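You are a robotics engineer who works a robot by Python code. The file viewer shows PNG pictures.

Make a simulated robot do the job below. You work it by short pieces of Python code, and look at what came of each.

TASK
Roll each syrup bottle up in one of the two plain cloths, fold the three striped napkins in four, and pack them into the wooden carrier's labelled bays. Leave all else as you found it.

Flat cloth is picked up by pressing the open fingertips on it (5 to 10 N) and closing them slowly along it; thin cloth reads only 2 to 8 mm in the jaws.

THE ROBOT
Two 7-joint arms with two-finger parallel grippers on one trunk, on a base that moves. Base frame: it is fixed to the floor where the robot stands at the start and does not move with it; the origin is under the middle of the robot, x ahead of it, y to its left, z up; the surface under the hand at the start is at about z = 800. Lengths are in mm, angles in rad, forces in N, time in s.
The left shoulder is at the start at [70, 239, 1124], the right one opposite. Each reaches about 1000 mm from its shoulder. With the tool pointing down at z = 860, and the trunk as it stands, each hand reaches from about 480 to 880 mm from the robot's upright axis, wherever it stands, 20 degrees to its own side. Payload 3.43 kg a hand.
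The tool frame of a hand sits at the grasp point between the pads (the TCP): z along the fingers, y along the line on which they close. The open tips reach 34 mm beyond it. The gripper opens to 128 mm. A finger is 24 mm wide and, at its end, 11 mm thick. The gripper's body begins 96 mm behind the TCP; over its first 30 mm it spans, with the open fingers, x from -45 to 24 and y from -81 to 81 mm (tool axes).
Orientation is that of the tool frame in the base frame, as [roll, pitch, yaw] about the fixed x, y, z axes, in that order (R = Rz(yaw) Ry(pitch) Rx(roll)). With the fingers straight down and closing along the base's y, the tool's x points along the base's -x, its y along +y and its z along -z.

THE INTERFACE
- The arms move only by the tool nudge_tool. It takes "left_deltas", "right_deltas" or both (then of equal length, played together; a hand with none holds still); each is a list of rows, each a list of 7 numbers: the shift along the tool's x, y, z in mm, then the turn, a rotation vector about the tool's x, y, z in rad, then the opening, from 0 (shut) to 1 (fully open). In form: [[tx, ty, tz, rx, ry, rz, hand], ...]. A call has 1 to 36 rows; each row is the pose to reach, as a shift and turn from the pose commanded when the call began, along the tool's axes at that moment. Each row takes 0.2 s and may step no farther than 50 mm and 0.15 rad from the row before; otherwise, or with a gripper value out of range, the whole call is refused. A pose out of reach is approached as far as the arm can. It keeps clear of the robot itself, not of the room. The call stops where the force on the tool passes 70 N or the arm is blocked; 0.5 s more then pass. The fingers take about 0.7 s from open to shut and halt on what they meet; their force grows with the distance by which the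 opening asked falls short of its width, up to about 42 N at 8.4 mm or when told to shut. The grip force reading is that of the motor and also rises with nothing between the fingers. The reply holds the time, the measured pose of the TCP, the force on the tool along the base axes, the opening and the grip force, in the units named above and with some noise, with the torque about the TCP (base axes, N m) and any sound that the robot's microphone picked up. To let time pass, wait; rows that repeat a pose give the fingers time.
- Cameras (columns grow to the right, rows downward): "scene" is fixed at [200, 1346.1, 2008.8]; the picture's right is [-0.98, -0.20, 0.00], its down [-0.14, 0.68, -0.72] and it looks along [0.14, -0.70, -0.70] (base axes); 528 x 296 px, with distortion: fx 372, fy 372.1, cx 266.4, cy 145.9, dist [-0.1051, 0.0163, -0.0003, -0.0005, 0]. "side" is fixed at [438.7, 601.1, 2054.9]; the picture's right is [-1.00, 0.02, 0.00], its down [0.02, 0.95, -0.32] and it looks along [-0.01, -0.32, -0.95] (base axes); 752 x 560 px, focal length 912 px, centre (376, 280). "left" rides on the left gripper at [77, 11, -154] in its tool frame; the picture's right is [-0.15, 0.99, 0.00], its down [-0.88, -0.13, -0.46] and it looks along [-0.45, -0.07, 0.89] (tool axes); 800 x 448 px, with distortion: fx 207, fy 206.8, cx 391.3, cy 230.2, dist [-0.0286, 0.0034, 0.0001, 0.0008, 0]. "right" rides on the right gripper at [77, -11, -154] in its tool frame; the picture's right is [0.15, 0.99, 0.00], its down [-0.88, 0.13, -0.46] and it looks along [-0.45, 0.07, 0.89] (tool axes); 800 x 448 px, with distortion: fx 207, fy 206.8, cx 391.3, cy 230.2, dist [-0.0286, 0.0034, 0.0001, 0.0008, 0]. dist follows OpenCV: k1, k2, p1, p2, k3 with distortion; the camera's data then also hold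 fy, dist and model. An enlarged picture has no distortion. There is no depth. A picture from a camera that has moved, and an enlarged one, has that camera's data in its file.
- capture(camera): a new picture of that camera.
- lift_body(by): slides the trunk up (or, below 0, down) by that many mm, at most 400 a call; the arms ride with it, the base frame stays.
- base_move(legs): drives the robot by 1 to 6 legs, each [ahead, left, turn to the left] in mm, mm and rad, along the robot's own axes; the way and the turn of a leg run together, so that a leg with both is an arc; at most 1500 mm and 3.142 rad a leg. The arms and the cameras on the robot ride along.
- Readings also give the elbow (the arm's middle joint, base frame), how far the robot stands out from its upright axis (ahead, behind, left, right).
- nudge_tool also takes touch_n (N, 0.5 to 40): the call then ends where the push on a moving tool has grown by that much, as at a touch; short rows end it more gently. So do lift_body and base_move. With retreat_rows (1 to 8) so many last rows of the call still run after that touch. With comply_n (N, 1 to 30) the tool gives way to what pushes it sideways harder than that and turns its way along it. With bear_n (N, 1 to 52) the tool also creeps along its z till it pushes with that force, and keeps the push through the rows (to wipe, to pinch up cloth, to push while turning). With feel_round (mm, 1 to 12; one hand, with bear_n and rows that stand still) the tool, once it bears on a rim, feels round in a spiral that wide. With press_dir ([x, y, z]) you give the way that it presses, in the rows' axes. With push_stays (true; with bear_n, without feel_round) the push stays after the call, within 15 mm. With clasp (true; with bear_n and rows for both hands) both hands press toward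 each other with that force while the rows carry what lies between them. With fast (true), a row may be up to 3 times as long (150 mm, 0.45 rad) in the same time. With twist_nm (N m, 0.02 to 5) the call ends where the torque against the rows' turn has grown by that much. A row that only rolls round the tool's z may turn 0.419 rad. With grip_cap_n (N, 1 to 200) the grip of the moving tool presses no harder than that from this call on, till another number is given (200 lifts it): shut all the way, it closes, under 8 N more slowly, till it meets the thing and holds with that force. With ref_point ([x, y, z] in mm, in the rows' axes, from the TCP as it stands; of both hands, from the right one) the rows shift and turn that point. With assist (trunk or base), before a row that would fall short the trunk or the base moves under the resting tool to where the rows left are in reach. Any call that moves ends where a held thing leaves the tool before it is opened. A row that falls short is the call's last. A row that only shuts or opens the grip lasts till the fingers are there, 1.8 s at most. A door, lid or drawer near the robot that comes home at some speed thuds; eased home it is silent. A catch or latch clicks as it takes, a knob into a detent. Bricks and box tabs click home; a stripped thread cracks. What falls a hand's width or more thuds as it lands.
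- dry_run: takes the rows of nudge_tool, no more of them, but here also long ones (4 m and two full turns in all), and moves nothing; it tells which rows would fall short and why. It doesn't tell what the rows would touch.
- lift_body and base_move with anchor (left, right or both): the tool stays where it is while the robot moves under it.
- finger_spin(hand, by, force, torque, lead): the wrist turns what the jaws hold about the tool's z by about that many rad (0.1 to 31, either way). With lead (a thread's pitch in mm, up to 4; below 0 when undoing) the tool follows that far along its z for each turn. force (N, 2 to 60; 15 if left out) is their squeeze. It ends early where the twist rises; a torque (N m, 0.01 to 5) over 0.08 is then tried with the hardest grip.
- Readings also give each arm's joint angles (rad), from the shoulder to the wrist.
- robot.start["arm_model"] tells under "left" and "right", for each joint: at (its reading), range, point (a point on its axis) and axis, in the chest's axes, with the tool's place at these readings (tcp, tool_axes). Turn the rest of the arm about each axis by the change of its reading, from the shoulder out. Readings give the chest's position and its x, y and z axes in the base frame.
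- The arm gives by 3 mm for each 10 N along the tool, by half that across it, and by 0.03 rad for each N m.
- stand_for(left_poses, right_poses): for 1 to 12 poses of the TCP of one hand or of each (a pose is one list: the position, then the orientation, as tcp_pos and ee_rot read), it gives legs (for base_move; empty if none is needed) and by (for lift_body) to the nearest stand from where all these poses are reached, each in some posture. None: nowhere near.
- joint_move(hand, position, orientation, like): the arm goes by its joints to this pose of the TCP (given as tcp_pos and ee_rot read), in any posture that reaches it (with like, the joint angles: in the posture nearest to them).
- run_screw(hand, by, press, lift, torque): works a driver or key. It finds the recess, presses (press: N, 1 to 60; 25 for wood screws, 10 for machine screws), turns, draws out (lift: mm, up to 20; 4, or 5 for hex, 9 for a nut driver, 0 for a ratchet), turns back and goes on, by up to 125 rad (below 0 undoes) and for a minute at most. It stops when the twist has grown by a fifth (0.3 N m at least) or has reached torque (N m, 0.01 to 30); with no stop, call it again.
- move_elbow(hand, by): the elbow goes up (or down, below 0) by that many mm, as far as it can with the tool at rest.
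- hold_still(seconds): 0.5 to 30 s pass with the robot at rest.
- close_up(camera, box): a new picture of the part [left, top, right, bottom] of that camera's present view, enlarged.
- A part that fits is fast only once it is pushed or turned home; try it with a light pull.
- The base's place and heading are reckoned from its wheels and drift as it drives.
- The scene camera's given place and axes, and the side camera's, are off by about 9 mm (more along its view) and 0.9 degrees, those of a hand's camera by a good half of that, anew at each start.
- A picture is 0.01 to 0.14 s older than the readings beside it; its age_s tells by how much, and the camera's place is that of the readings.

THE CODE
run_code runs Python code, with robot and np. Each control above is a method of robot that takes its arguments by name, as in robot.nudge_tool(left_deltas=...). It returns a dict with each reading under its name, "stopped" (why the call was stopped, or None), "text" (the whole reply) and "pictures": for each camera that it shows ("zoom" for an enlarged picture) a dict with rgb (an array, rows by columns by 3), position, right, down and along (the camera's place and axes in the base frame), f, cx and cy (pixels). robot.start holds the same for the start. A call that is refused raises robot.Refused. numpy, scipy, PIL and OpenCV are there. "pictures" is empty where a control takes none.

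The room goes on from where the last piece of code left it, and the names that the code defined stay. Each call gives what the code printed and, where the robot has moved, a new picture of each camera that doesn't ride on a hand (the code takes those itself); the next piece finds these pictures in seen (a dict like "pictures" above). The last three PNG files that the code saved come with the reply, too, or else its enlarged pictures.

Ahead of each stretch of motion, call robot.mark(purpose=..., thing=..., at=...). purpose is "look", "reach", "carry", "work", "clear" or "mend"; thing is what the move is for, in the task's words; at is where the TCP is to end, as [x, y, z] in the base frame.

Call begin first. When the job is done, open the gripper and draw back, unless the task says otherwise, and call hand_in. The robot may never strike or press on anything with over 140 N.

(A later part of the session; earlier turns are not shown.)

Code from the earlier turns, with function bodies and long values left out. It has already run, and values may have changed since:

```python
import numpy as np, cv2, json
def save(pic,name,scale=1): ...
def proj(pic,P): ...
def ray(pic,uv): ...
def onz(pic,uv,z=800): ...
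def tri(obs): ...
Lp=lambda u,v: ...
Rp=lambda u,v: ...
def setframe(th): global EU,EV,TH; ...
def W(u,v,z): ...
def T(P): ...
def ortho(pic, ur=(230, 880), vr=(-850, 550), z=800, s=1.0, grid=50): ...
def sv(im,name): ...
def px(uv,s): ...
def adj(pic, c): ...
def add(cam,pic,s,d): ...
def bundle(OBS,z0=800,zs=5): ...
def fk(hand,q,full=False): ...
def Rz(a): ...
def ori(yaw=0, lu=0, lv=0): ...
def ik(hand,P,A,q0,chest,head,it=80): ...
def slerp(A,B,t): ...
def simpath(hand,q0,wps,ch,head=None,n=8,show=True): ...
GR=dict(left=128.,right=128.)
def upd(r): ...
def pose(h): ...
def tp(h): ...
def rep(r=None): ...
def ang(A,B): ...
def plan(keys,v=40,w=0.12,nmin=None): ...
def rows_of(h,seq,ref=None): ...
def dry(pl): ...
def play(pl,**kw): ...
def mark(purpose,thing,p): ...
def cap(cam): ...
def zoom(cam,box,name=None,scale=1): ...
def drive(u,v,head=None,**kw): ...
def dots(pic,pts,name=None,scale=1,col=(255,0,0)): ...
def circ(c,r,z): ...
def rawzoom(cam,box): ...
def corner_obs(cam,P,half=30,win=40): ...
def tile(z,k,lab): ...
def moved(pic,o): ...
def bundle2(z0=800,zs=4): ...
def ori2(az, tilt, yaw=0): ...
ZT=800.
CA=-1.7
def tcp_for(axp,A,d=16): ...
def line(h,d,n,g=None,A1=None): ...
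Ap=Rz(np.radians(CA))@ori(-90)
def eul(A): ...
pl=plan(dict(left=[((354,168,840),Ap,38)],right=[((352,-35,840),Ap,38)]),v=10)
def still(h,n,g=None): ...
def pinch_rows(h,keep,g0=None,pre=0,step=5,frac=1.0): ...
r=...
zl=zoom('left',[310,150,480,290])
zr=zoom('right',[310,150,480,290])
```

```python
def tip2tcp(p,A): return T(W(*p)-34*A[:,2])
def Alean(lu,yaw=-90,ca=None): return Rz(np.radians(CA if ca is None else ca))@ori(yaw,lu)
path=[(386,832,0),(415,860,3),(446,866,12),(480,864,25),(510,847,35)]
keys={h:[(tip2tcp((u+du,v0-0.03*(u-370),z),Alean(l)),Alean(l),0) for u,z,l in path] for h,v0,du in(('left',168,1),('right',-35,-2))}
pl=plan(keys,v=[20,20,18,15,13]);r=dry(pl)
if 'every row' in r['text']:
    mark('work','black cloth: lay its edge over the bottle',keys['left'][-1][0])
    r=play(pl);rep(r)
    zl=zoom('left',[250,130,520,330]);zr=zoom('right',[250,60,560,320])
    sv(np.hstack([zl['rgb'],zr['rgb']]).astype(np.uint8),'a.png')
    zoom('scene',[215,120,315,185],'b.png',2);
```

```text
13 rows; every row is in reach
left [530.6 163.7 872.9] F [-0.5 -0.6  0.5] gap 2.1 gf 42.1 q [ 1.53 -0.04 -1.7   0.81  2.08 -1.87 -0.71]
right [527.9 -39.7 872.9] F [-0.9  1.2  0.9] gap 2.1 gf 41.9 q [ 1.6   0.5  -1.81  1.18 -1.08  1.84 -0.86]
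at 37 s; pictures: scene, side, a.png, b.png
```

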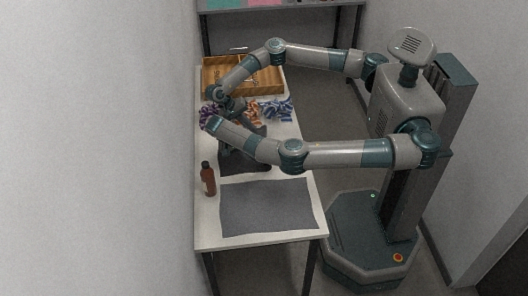

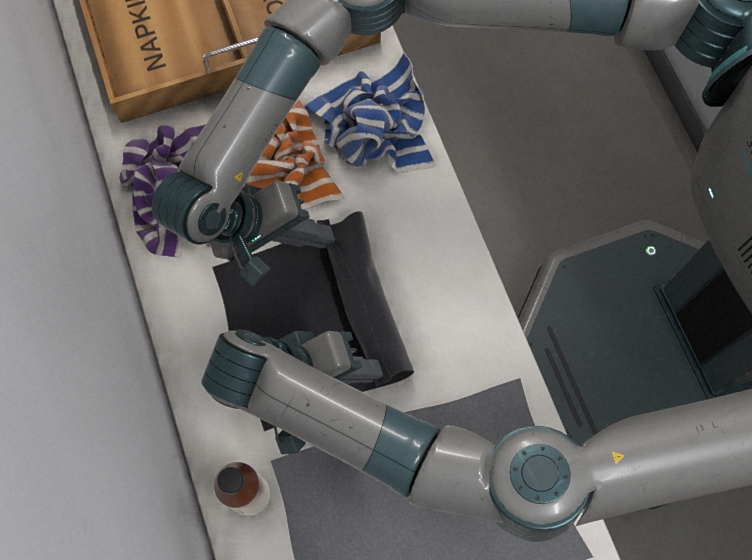

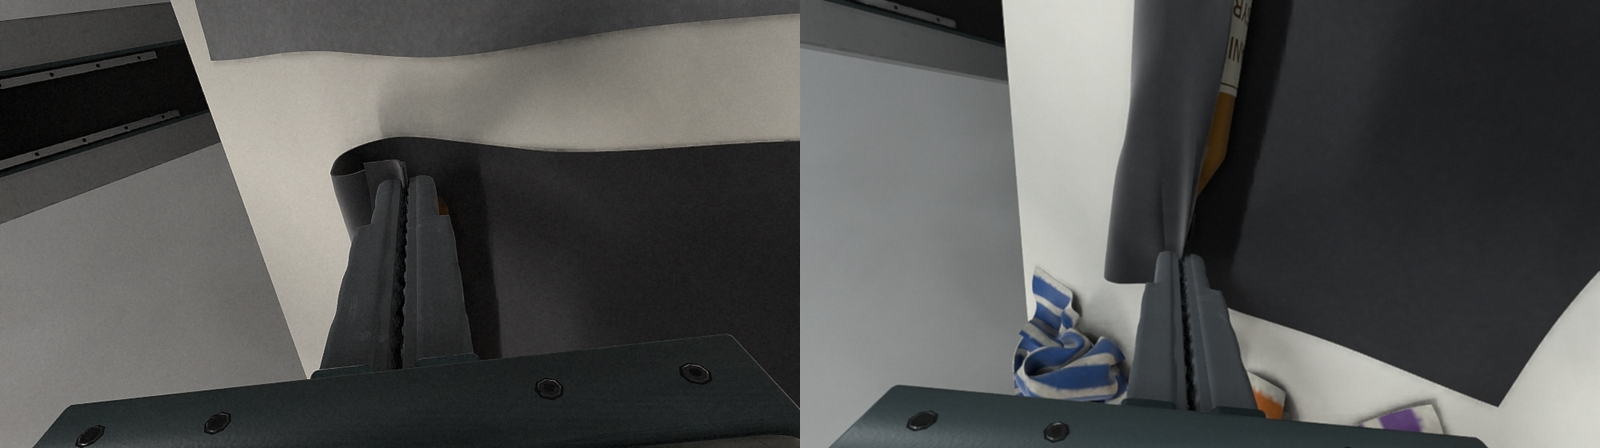

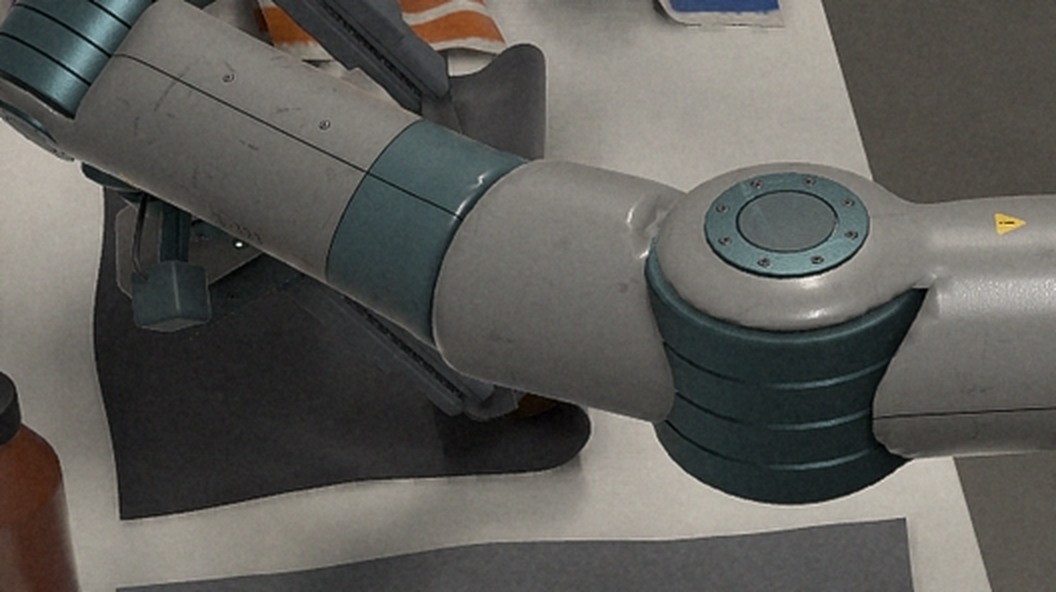

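```python
z=zoom('side',[250,190,470,400]);sv(ortho(z,(400,620),(-100,220),ZT+29,s=3,grid=20),'a.png')
sv(ortho(cap('right'),(400,620),(-100,220),ZT+29,s=3,grid=20),'b.png')
```

```text
at 37 s; pictures: a.png, b.png
```

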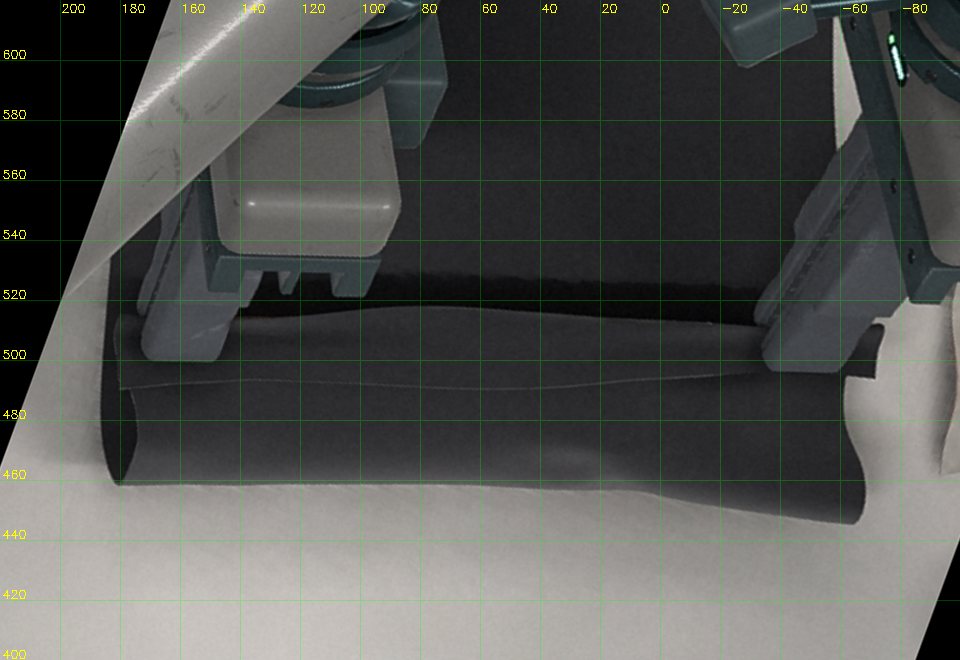

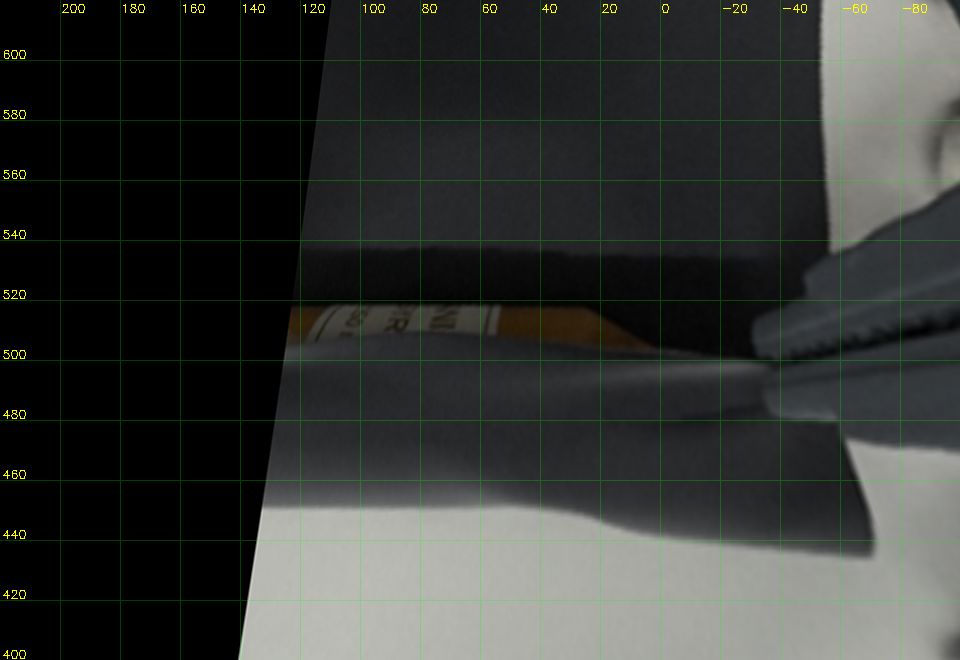

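```python
A35=Alean(35)
keys={h:[(tip2tcp((531+du,v0,833),A35),A35,0)] for h,v0,du in(('left',165,1),('right',-40,-2))}
pl=plan(keys,v=10)
for h in pl:
    P,A,_=pl[h][-1];d=A[:,1]*np.sign(A[:,1]@EU)
    pl[h]+=[(P,A,18.),(P+d*2,A,18.)]
mark('work','black cloth: lay its edge over the bottle',keys['left'][-1][0])
r=play(pl);rep(r)
tl,tr=tp('left'),tp('right')
Ar=Rz(np.radians(CA))@ori(0)
keys=dict(left=[((tl[0]+25,tl[1]+4,tl[2]+40),A35,24),((540,290,975),ori(-55,8),60),((500,380,1000),ori(-15,-25),100)],
          right=[((tr[0]+25,tr[1],tr[2]+40),A35,24),((535,0,950),ori(-50,15),50),((480,84,925),Ar,64)])
pl=plan(keys,v=[22,40,35]);r=dry(pl)
if 'every row' in r['text']:
    mark('clear','black cloth edge',(480,84,925))
    r=play(pl);rep(r)
    z=zoom('side',[230,190,450,400]);sv(ortho(z,(400,720),(-100,220),ZT+29,s=3,grid=20),'a.png')
    save(cap('right'),'b.png',1.6)
    zoom('scene',[215,120,315,185],'c.png',2);
```

```text
left [553.1 164.7 859.6] F [0.6 1.2 0.6] gap 18.1 gf 0.0 q [ 1.5  -0.14 -1.71  0.55  2.03 -1.93 -0.87]
right [549.8 -40.3 859. ] F [-0.9 -0.4  1.1] gap 18.1 gf 0.1 q [ 1.57  0.44 -1.81  1.03 -1.09  1.87 -0.95]
19 rows; left hand would fall short: row 2, 3 (row 2: joint 6 at its end (1 is at the shoulder); short by 6.0 mm and 0.0 rad; another posture of the arm reaches the last pose; with assist the robot looks for a place from which the rows are in reach)
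at 39 s; pictures: scene, side
```

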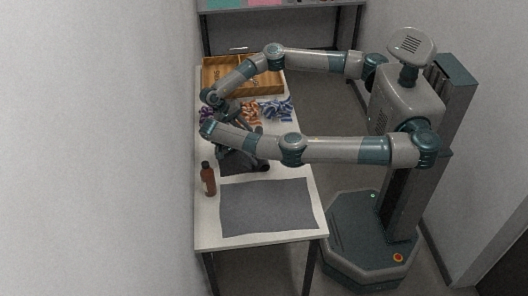

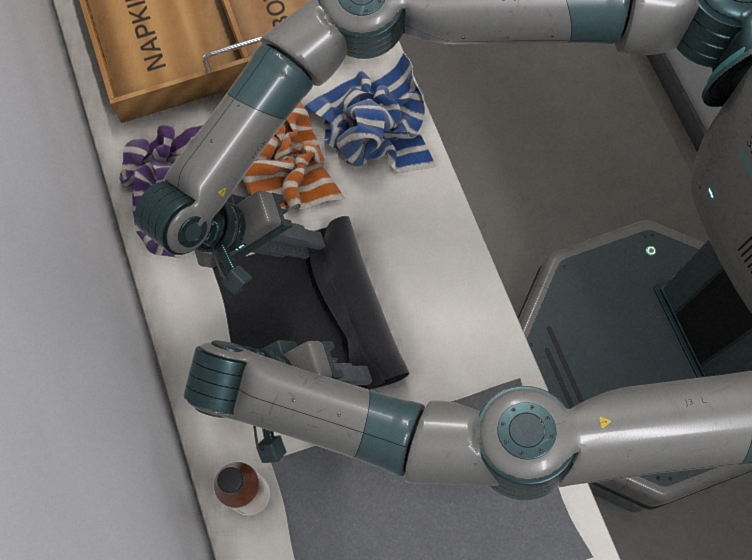

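```python
keys=dict(left=[((tl[0]+14,tl[1]+6,tl[2]+42),Alean(24),24),((535,290,975),ori(-55,0),60),((500,380,1000),ori(-15,-25),100)],
          right=[((tr[0]+18,tr[1],tr[2]+42),Alean(28),24),((535,0,950),ori(-50,12),50),((480,84,925),Ar,64)])
pl=plan(keys,v=[20,40,35]);r=dry(pl)
if 'every row' in r['text']:
    mark('clear','black cloth edge',(480,84,925))
    r=play(pl);rep(r)
    z=zoom('side',[230,190,450,400]);sv(ortho(z,(400,720),(-100,220),ZT+29,s=3,grid=20),'a.png')
    save(cap('right'),'b.png',1.6)
    zoom('scene',[215,120,315,185],'c.png',2);
```

```text
18 rows; every row is in reach
left [500.8 380.8 999.3] F [ 0.9 -0.6 -0.2] gap 100.1 gf 0.1 q [ 1.98  0.74 -1.83  2.17  1.4  -1.35  1.18]
right [480.7  84.1 924.5] F [0.2 0.8 0.3] gap 64.1 gf 0.1 q [ 1.7   0.54 -1.64  1.89 -1.48  1.54 -1.76]
at 44 s; pictures: scene, side, a.png, b.png, c.png
```

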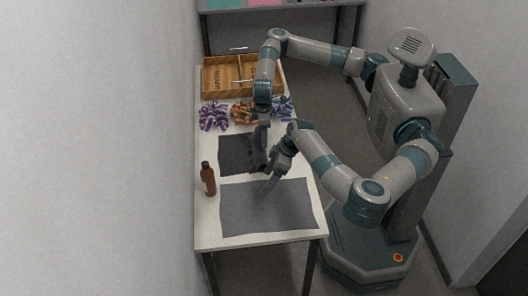

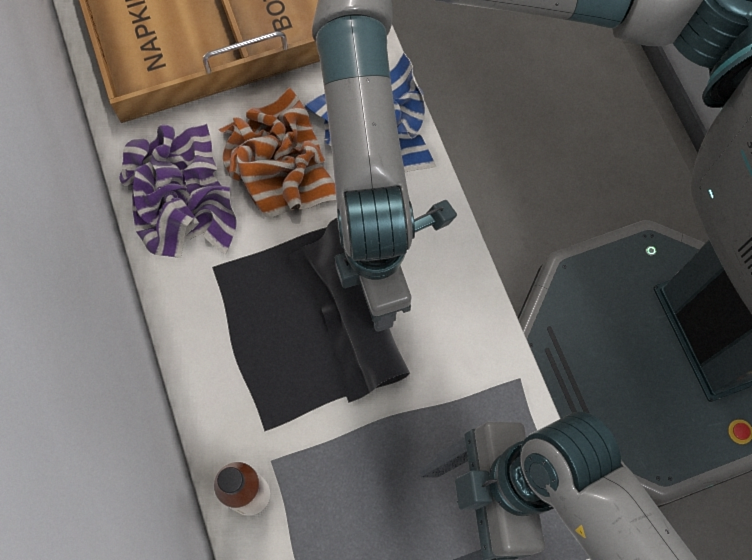

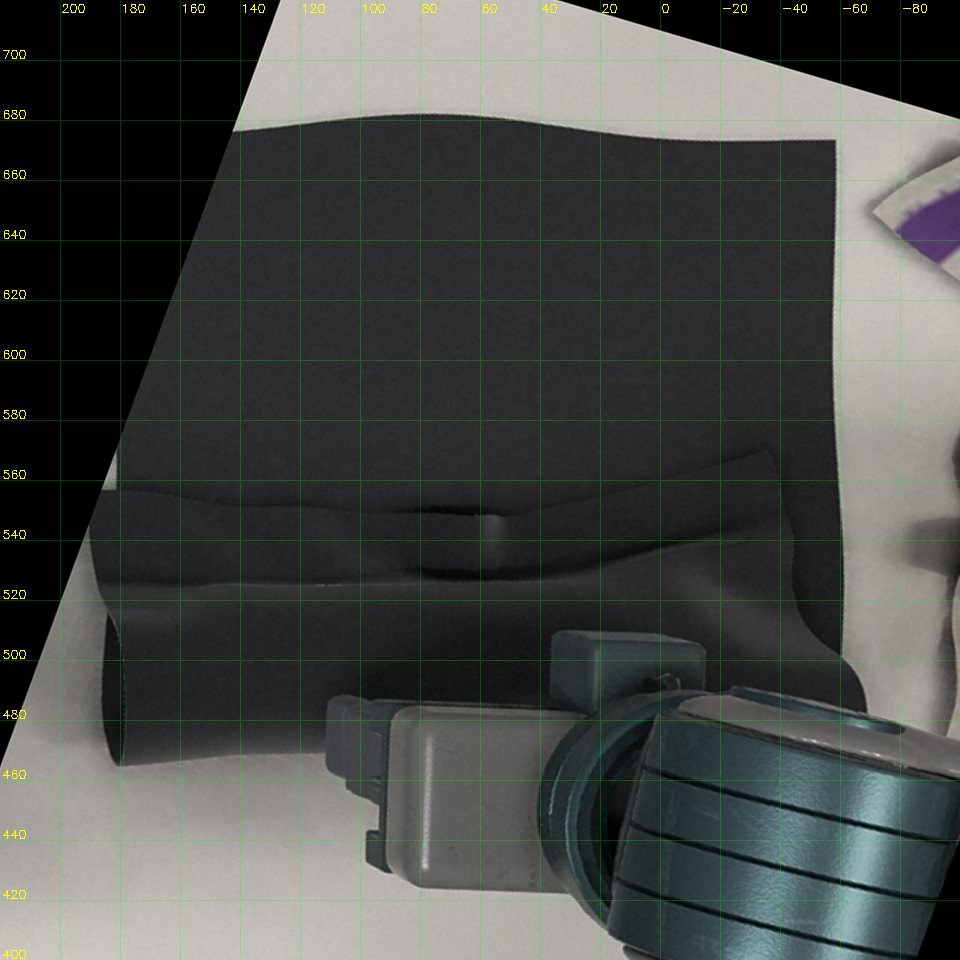

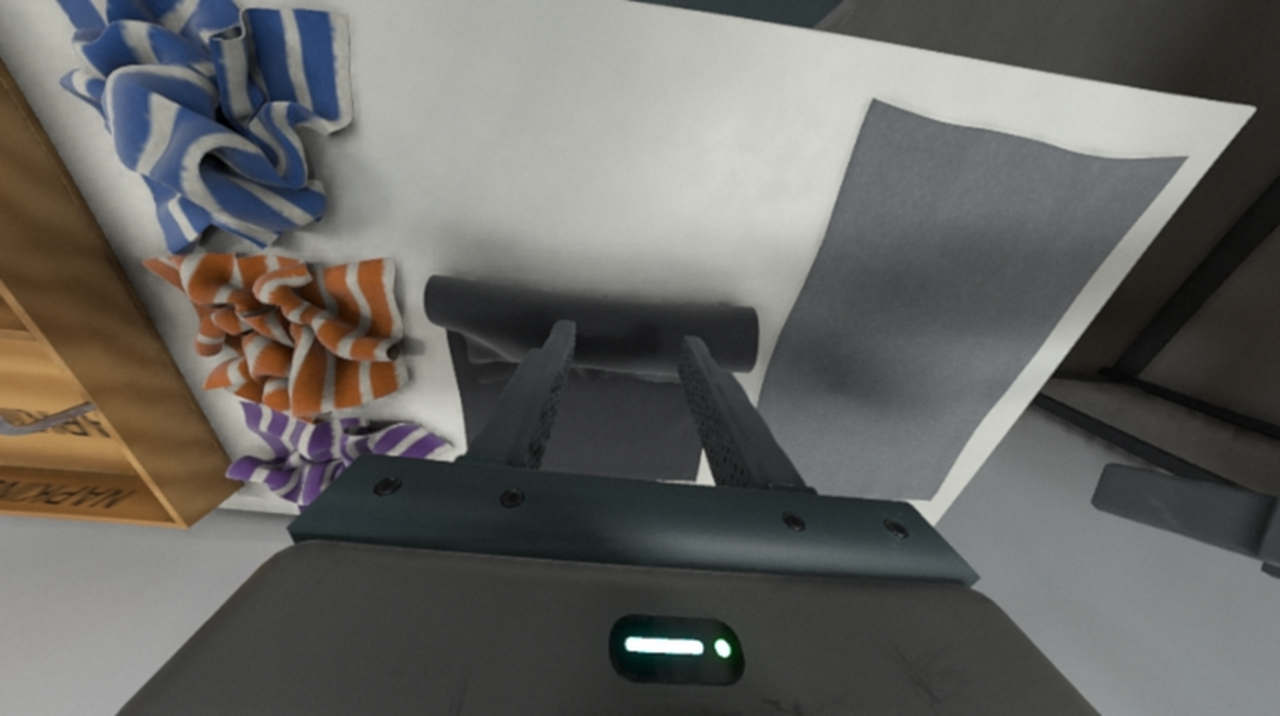

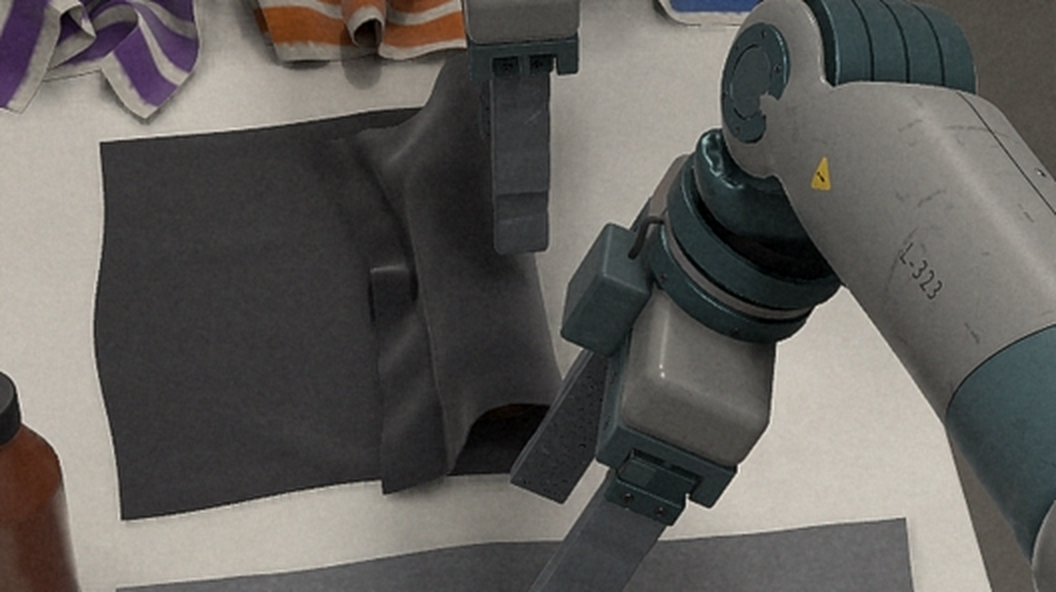

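```python
HW=11.5
def stroke_pts(ro,phi0,phi1,rr=28.3,dth=11):
    """tip centre offsets (du,z-zc) from the roll's start centre, and total advance"""
    a0,a1,af=np.radians(phi0),np.radians(phi1),2*HW/ro
    tot=a0+af+a1;n=int(np.ceil(tot/np.radians(dth)))
    x=np.linspace(0,1,n+3);th=tot*(0.6*x+0.4*(3*x*x-2*x**3))
    out=[]
    for t in th:
        c=rr*t
        if t<a0: out.append((c+ro*np.sin(t-a0)-HW,ro*np.cos(t-a0)))
        elif t<a0+af: out.append((c-HW+ro*(t-a0),ro))
        else: out.append((c+ro*np.sin(t-a0-af)+HW,ro*np.cos(t-a0-af)))
    return np.array(out),rr*tot
def stroke_start(uc,vc,ro,phi0,zc=829,above=2.5):
    p,_=stroke_pts(ro,phi0,30);return np.array([uc+p[0,0]-above*np.sin(np.radians(phi0/2)),vc,zc+p[0,1]+34+above])
def stroke(h,ro,phi0,phi1,ca,F=5,pre=3):
    p,adv=stroke_pts(ro,phi0,phi1);P,A=pose(h);e=Rz(np.radians(ca))@EU
    rows=[[0,0,0,0,0,0,GR[h]/128]]*pre+[[*map(float,A.T@(e*(a-p[0,0])+np.array([0,0,b-p[0,1]]))),0,0,0,GR[h]/128] for a,b in p[1:]]
    r=upd(robot.nudge_tool(**{h+'_deltas':rows},bear_n=F));print('advance',round(adv,1),'planned dz',round(p[-1,1]-p[0,1],1),'got',T(pose(h)[0]-P).round(1));return r,adv
uc,vc=497,86
s0=stroke_start(uc,vc,29,45)
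mark('reach','black cloth roll',s0)
r=play(plan(dict(right=[(s0+[-5,0,14],Ar,64),(s0,Ar,64)]),v=[20,9]));rep(r)
mark('work','roll the bottle up in the black cloth',(uc+63+28,vc-3,887))
r,adv=stroke('right',29,45,35,CA);rep(r)
z=zoom('side',[200,190,450,430]);sv(ortho(z,(400,720),(-100,220),ZT+29,s=3,grid=20),'a.png')
save(cap('right'),'b.png',1.6)
zoom('scene',[215,120,315,185],'c.png',2);
```

```text
left [500.8 380.8 999.3] F [ 1.  -0.7 -0.4] gap 100.1 gf 0.0 q [ 1.98  0.74 -1.83  2.17  1.4  -1.35  1.18]
right [463.9  85.7 886.4] F [-0.4  0.8  0.5] gap 64.1 gf 0.0 q [ 1.64  0.55 -1.66  1.95 -1.54  1.49 -1.72]
advance 62.0 planned dz 3.2 got [121.9  -3.6  -3.8]
left [500.5 380.9 999.4] F [ 1.1 -0.4 -0.7] gap 100.1 gf 0.1 q [ 1.98  0.74 -1.83  2.17  1.4  -1.35  1.17]
right [585.7  82.2 882.6] F [-3.   0.4  5.2] gap 64.0 gf 0.1 q [ 1.61  0.44 -1.64  1.5  -1.53  1.51 -2.06]
at 50 s; pictures: scene, side, a.png, b.png, c.png
```

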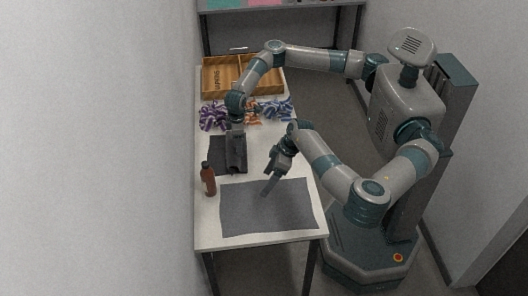

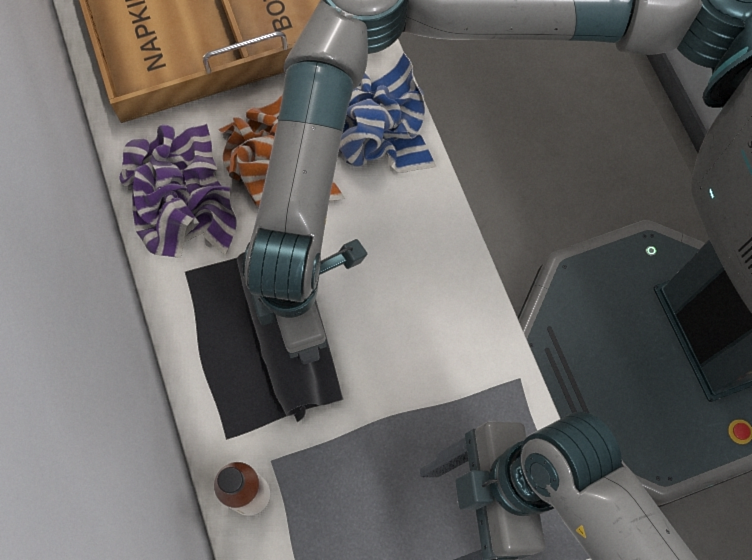

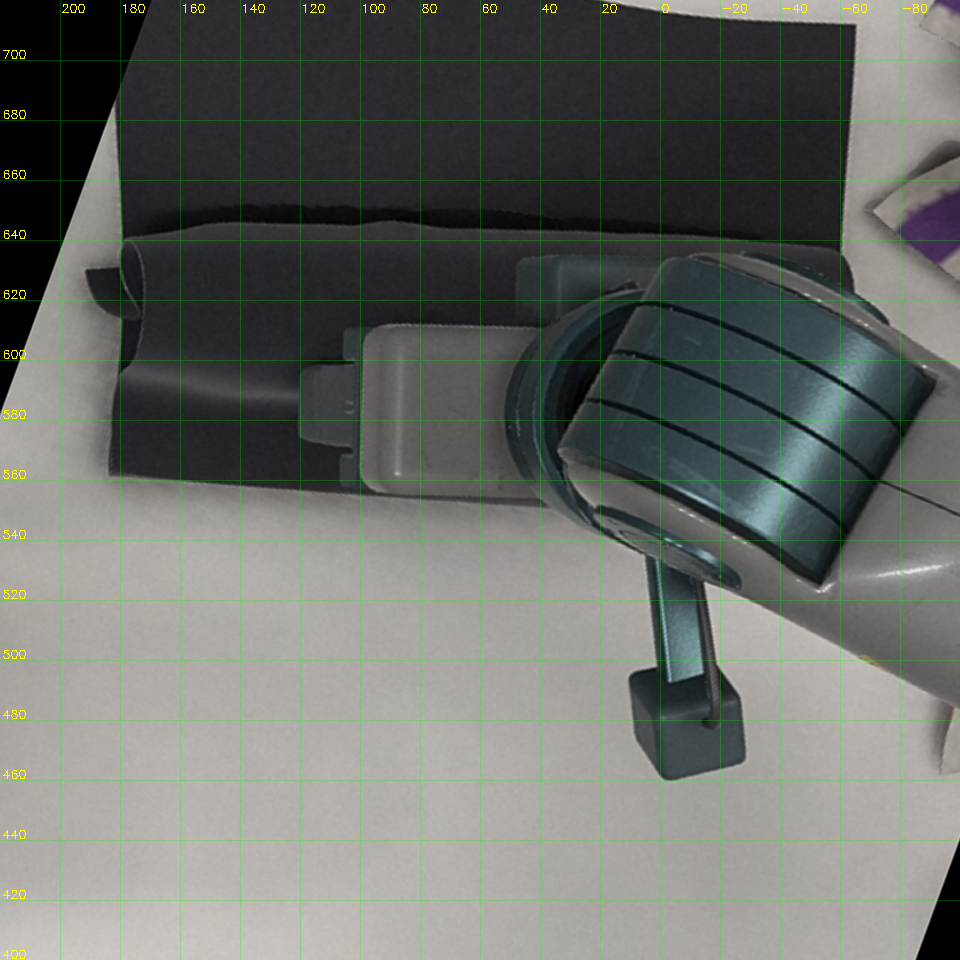

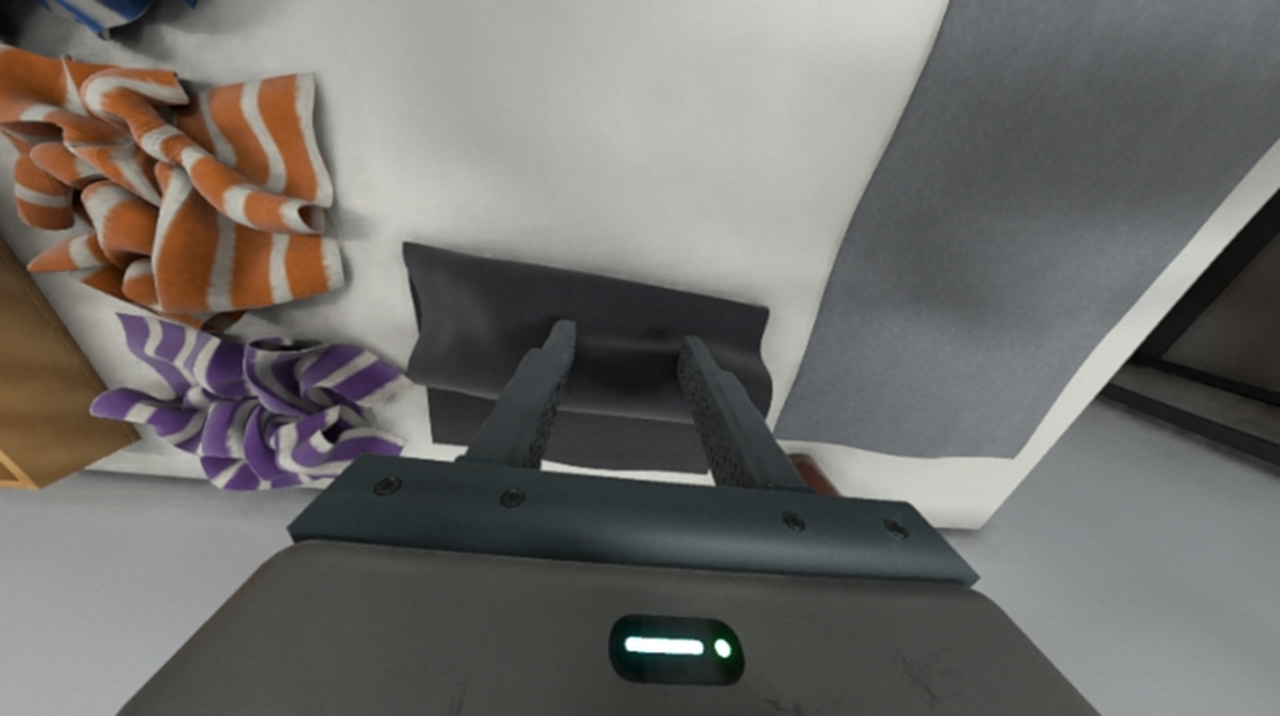

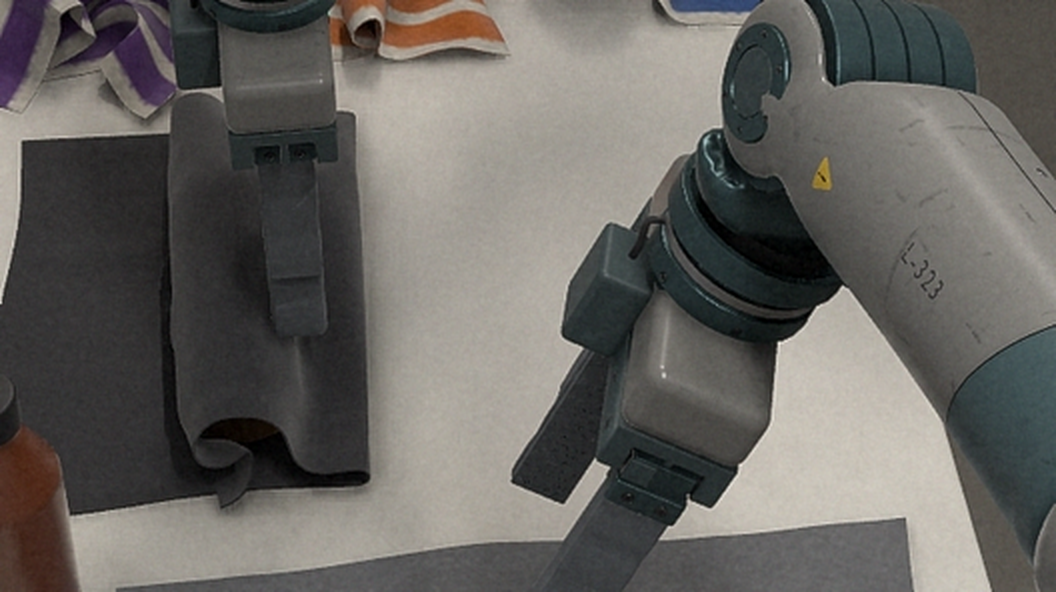

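```python
CA=-2.5
Am=Alean(-36)
axp=np.array([612,84,829.5])
def tcp_ax(axp,A,a=6): return T(W(*axp)-A[:,2]*(34-a))
t=tp('right')
pre=T(W(*tcp_ax(axp,Am))-Am[:,2]*48)
pl=plan(dict(right=[((t[0]-6,t[1],t[2]+24),None,66),(pre,Am,76)]),v=[14,30]);r=dry(pl)
if 'every row' in r['text']:
    mark('mend','black cloth roll: take it between the jaws',tcp_ax(axp,Am))
    r=play(pl);rep(r)
    z=zoom('side',[170,220,400,450]);sv(ortho(z,(480,760),(-100,220),ZT+29,s=3,grid=20),'a.png')
    save(cap('right'),'b.png',1.6)
    zoom('scene',[205,130,275,185],'c.png',2);
```

```text
19 rows; every row is in reach
left [500.8 380.8 999.3] F [ 0.3 -0.9 -1. ] gap 100.1 gf 0.0 q [ 1.98  0.74 -1.83  2.17  1.4  -1.35  1.18]
right [568.   85.7 888.5] F [0.7 0.9 1. ] gap 76.1 gf 0.1 q [ 1.47  0.56 -1.58  2.05 -2.31  1.54 -0.02]
at 54 s; pictures: scene, side, a.png, b.png, c.png
```

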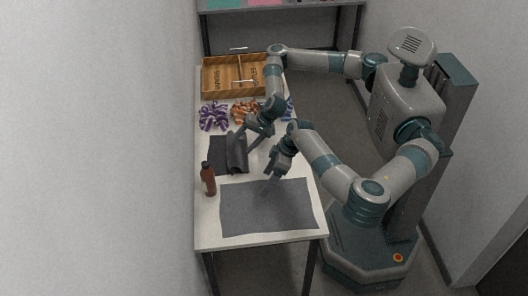

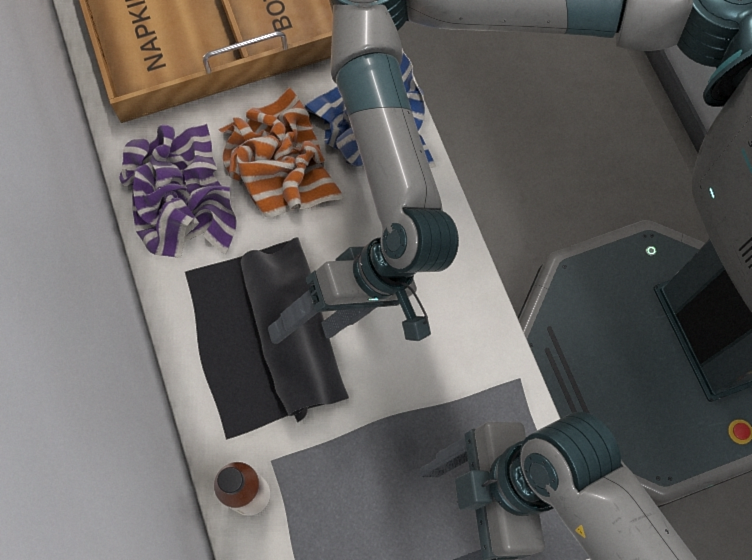

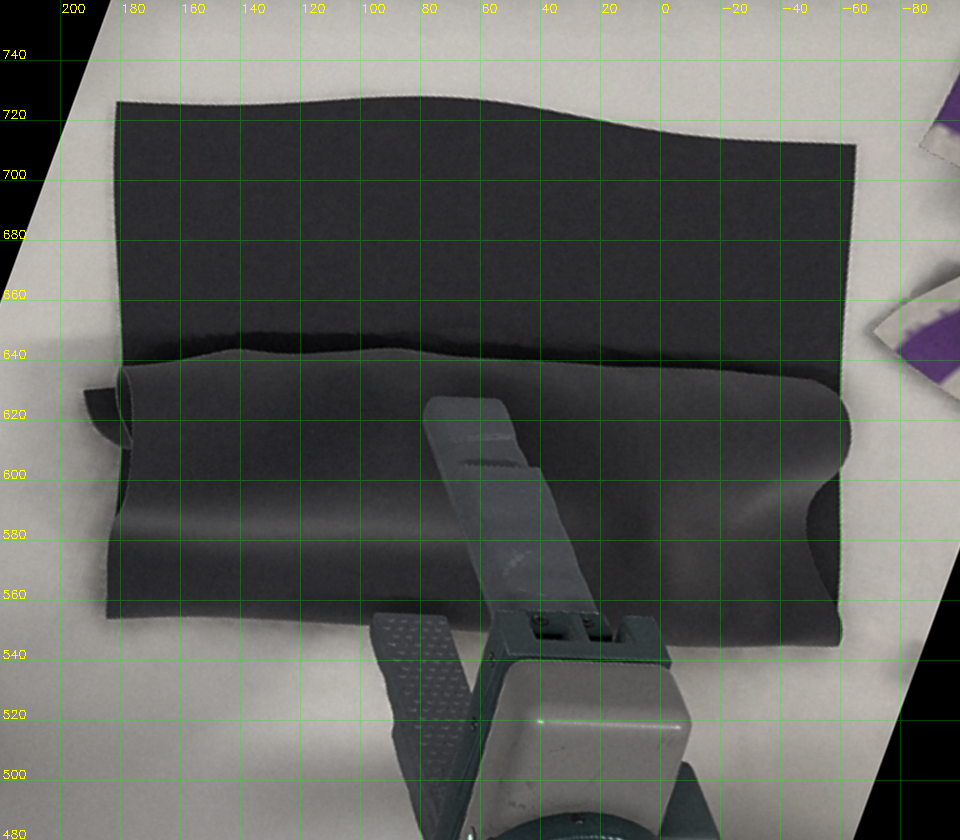

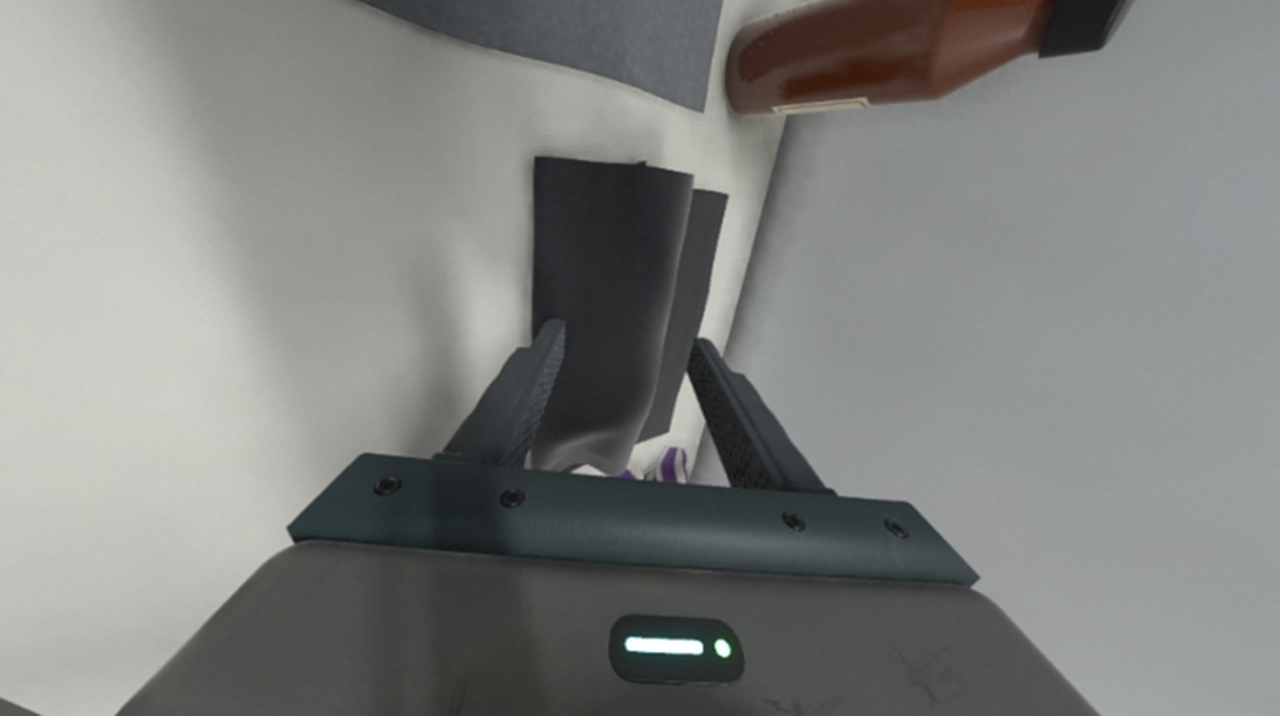

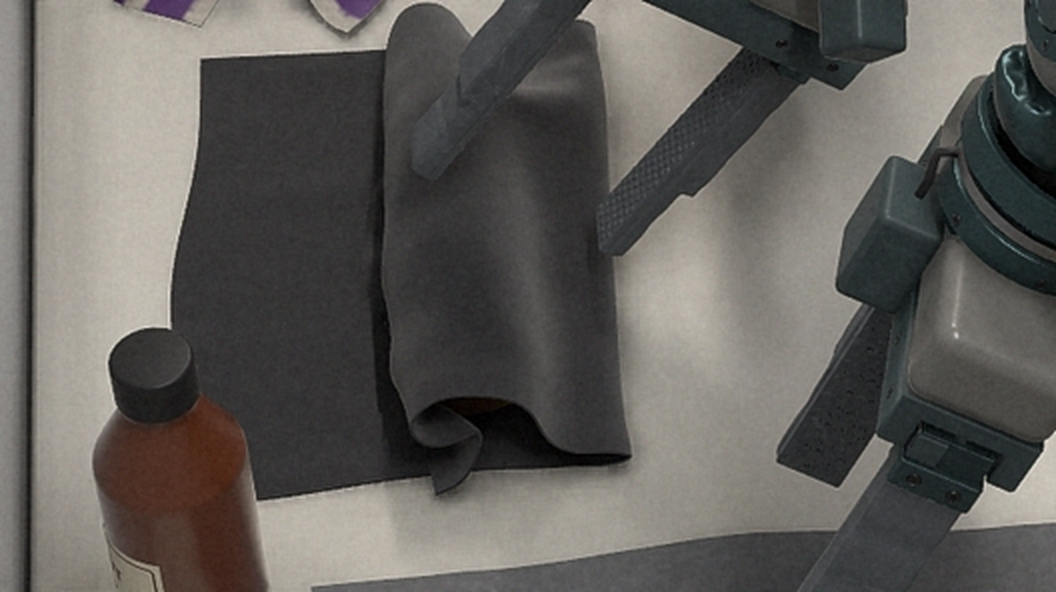

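```python
p=cap('right')
def tangent_uc(pic,uv,ro=29,zc=829.3,side=+1):
    d=T(ray(pic,uv)[0]);c=T(pic['position']);n=np.hypot(d[0],d[2]);du,dz=d[0]/n,d[2]/n
    t=(zc-c[2])/dz;u0=c[0]+du*t;uc=u0-side*ro/abs(dz)
    tt=((uc-c[0])*du+(zc-c[2])*dz)/n
    return round(uc,1),round(c[1]+d[1]*tt,1)
im=dots(p,[W(612+29*np.cos(a)+0.04*(v-84),v,829.3+29*np.sin(a)) for a in np.linspace(0,6.28,30) for v in(140,84,30)],None,3)
sv(im[250:950,850:1600],'a.png')
for uv in[(688,220),(680,270),(670,330),(660,385)]: print(tangent_uc(p,px(uv,1.6)))
```

```text
(np.float64(613.2), np.float64(157.6))
(np.float64(613.7), np.float64(127.8))
(np.float64(614.1), np.float64(86.4))
(np.float64(613.5), np.float64(41.6))
at 54 s; pictures: a.png
```

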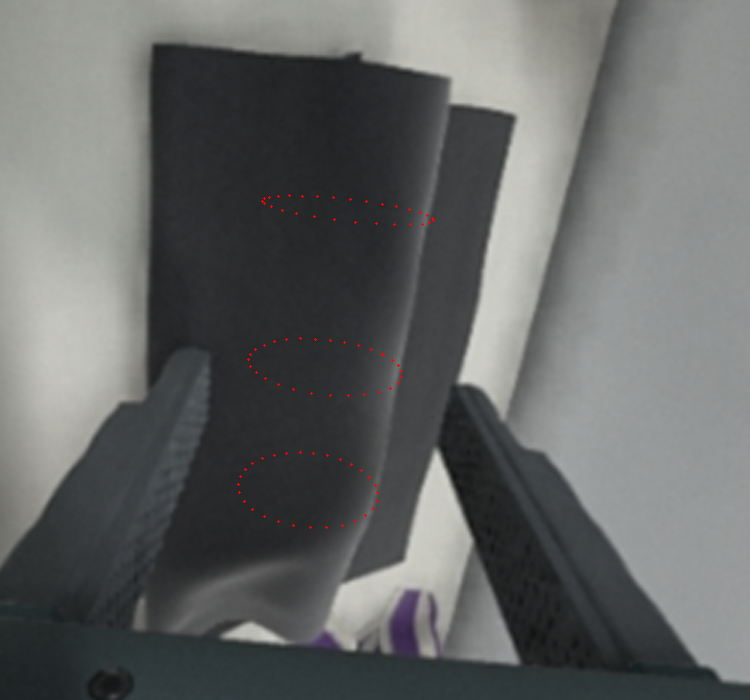

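```python
CA=-1.5
Am=Alean(-33)
def fwd(A): return A[:,1]*np.sign(A[:,1]@EU)
axp=np.array([613,84,829.3])
goal=W(*tcp_ax(axp,Am,6.5))+fwd(Am)*3.5
r=play(plan(dict(right=[(T(goal-Am[:,2]*12),Am,70)]),v=14));rep(r)
P,A=pose('right')
r=play(dict(right=[(P+(goal-P)*k/4,Am,70.) for k in range(1,5)]),touch_n=4);rep(r)
P,A=pose('right');d=A.T@(W(*axp)-P);print('axis in tool',d,'a',34-d[2])
```

```text
left [500.7 380.6 999.3] F [ 0.7 -1.4 -0.6] gap 100.1 gf 0.0 q [ 2.    0.74 -1.85  2.17  1.4  -1.34  1.18]
right [594.1  84.4 864.2] F [0.2 1.1 1.5] gap 70.1 gf 0.2 q [ 1.47  0.55 -1.6   1.92 -2.26  1.44 -0.11]
left [500.7 380.8 999.4] F [ 0.5 -1.2 -0.7] gap 100.1 gf 0.0 q [ 2.    0.74 -1.85  2.17  1.4  -1.33  1.18]
right [600.5  84.5 855.5] F [-0.6  1.8  4.1] gap 70.0 gf 0.2 q [ 1.46  0.54 -1.61  1.9  -2.27  1.43 -0.12]
axis in tool [-0.13 -3.78 28.76] a 5.235425042942747
at 56 s; pictures: scene, side
```

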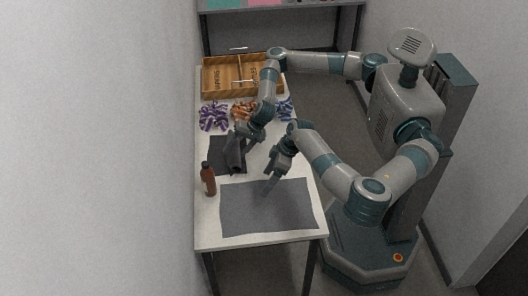

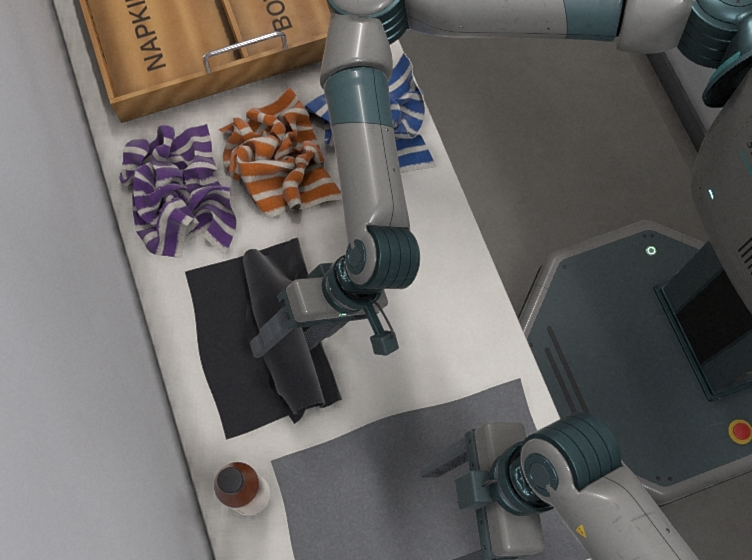

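```python
P,A=pose('right');P=P-np.array([0,0,.9])
Pc=P-fwd(A)*6.3
mark('mend','black cloth roll: grip and draw back from the wall',T(Pc)+[-150,0,0])
r=play(dict(right=[(P-fwd(A)*3.5,A,63.),(Pc,A,0.)]),grip_cap_n=20);rep(r)
P,A=pose('right')
pl=plan(dict(right=[(T(P)+[-150,3,-0.5],None,0)]),v=22)
r=play(pl);rep(r)
z=zoom('side',[250,190,490,430]);sv(ortho(z,(360,640),(-100,220),ZT+29,s=3,grid=20),'a.png')
zoom('scene',[235,125,305,180],'c.png',2);
```

```text
left [500.6 380.9 999.2] F [ 0.3 -1.2 -0.7] gap 100.1 gf 0.0 q [ 2.    0.74 -1.85  2.17  1.4  -1.33  1.18]
right [596.1  85.  852. ] F [0.8 1.6 5.4] gap 56.3 gf 12.7 q [ 1.45  0.54 -1.61  1.91 -2.28  1.43 -0.11]
left [500.7 380.9 999.2] F [ 0.8 -1.1 -0.4] gap 100.1 gf 0.0 q [ 2.    0.74 -1.85  2.17  1.4  -1.33  1.18]
right [447.5  87.6 851.9] F [3.6 1.2 7.6] gap 56.2 gf 17.0 q [ 1.4   0.56 -1.64  2.36 -2.35  1.71  0.22]
at 60 s; pictures: scene, side, a.png, c.png
```

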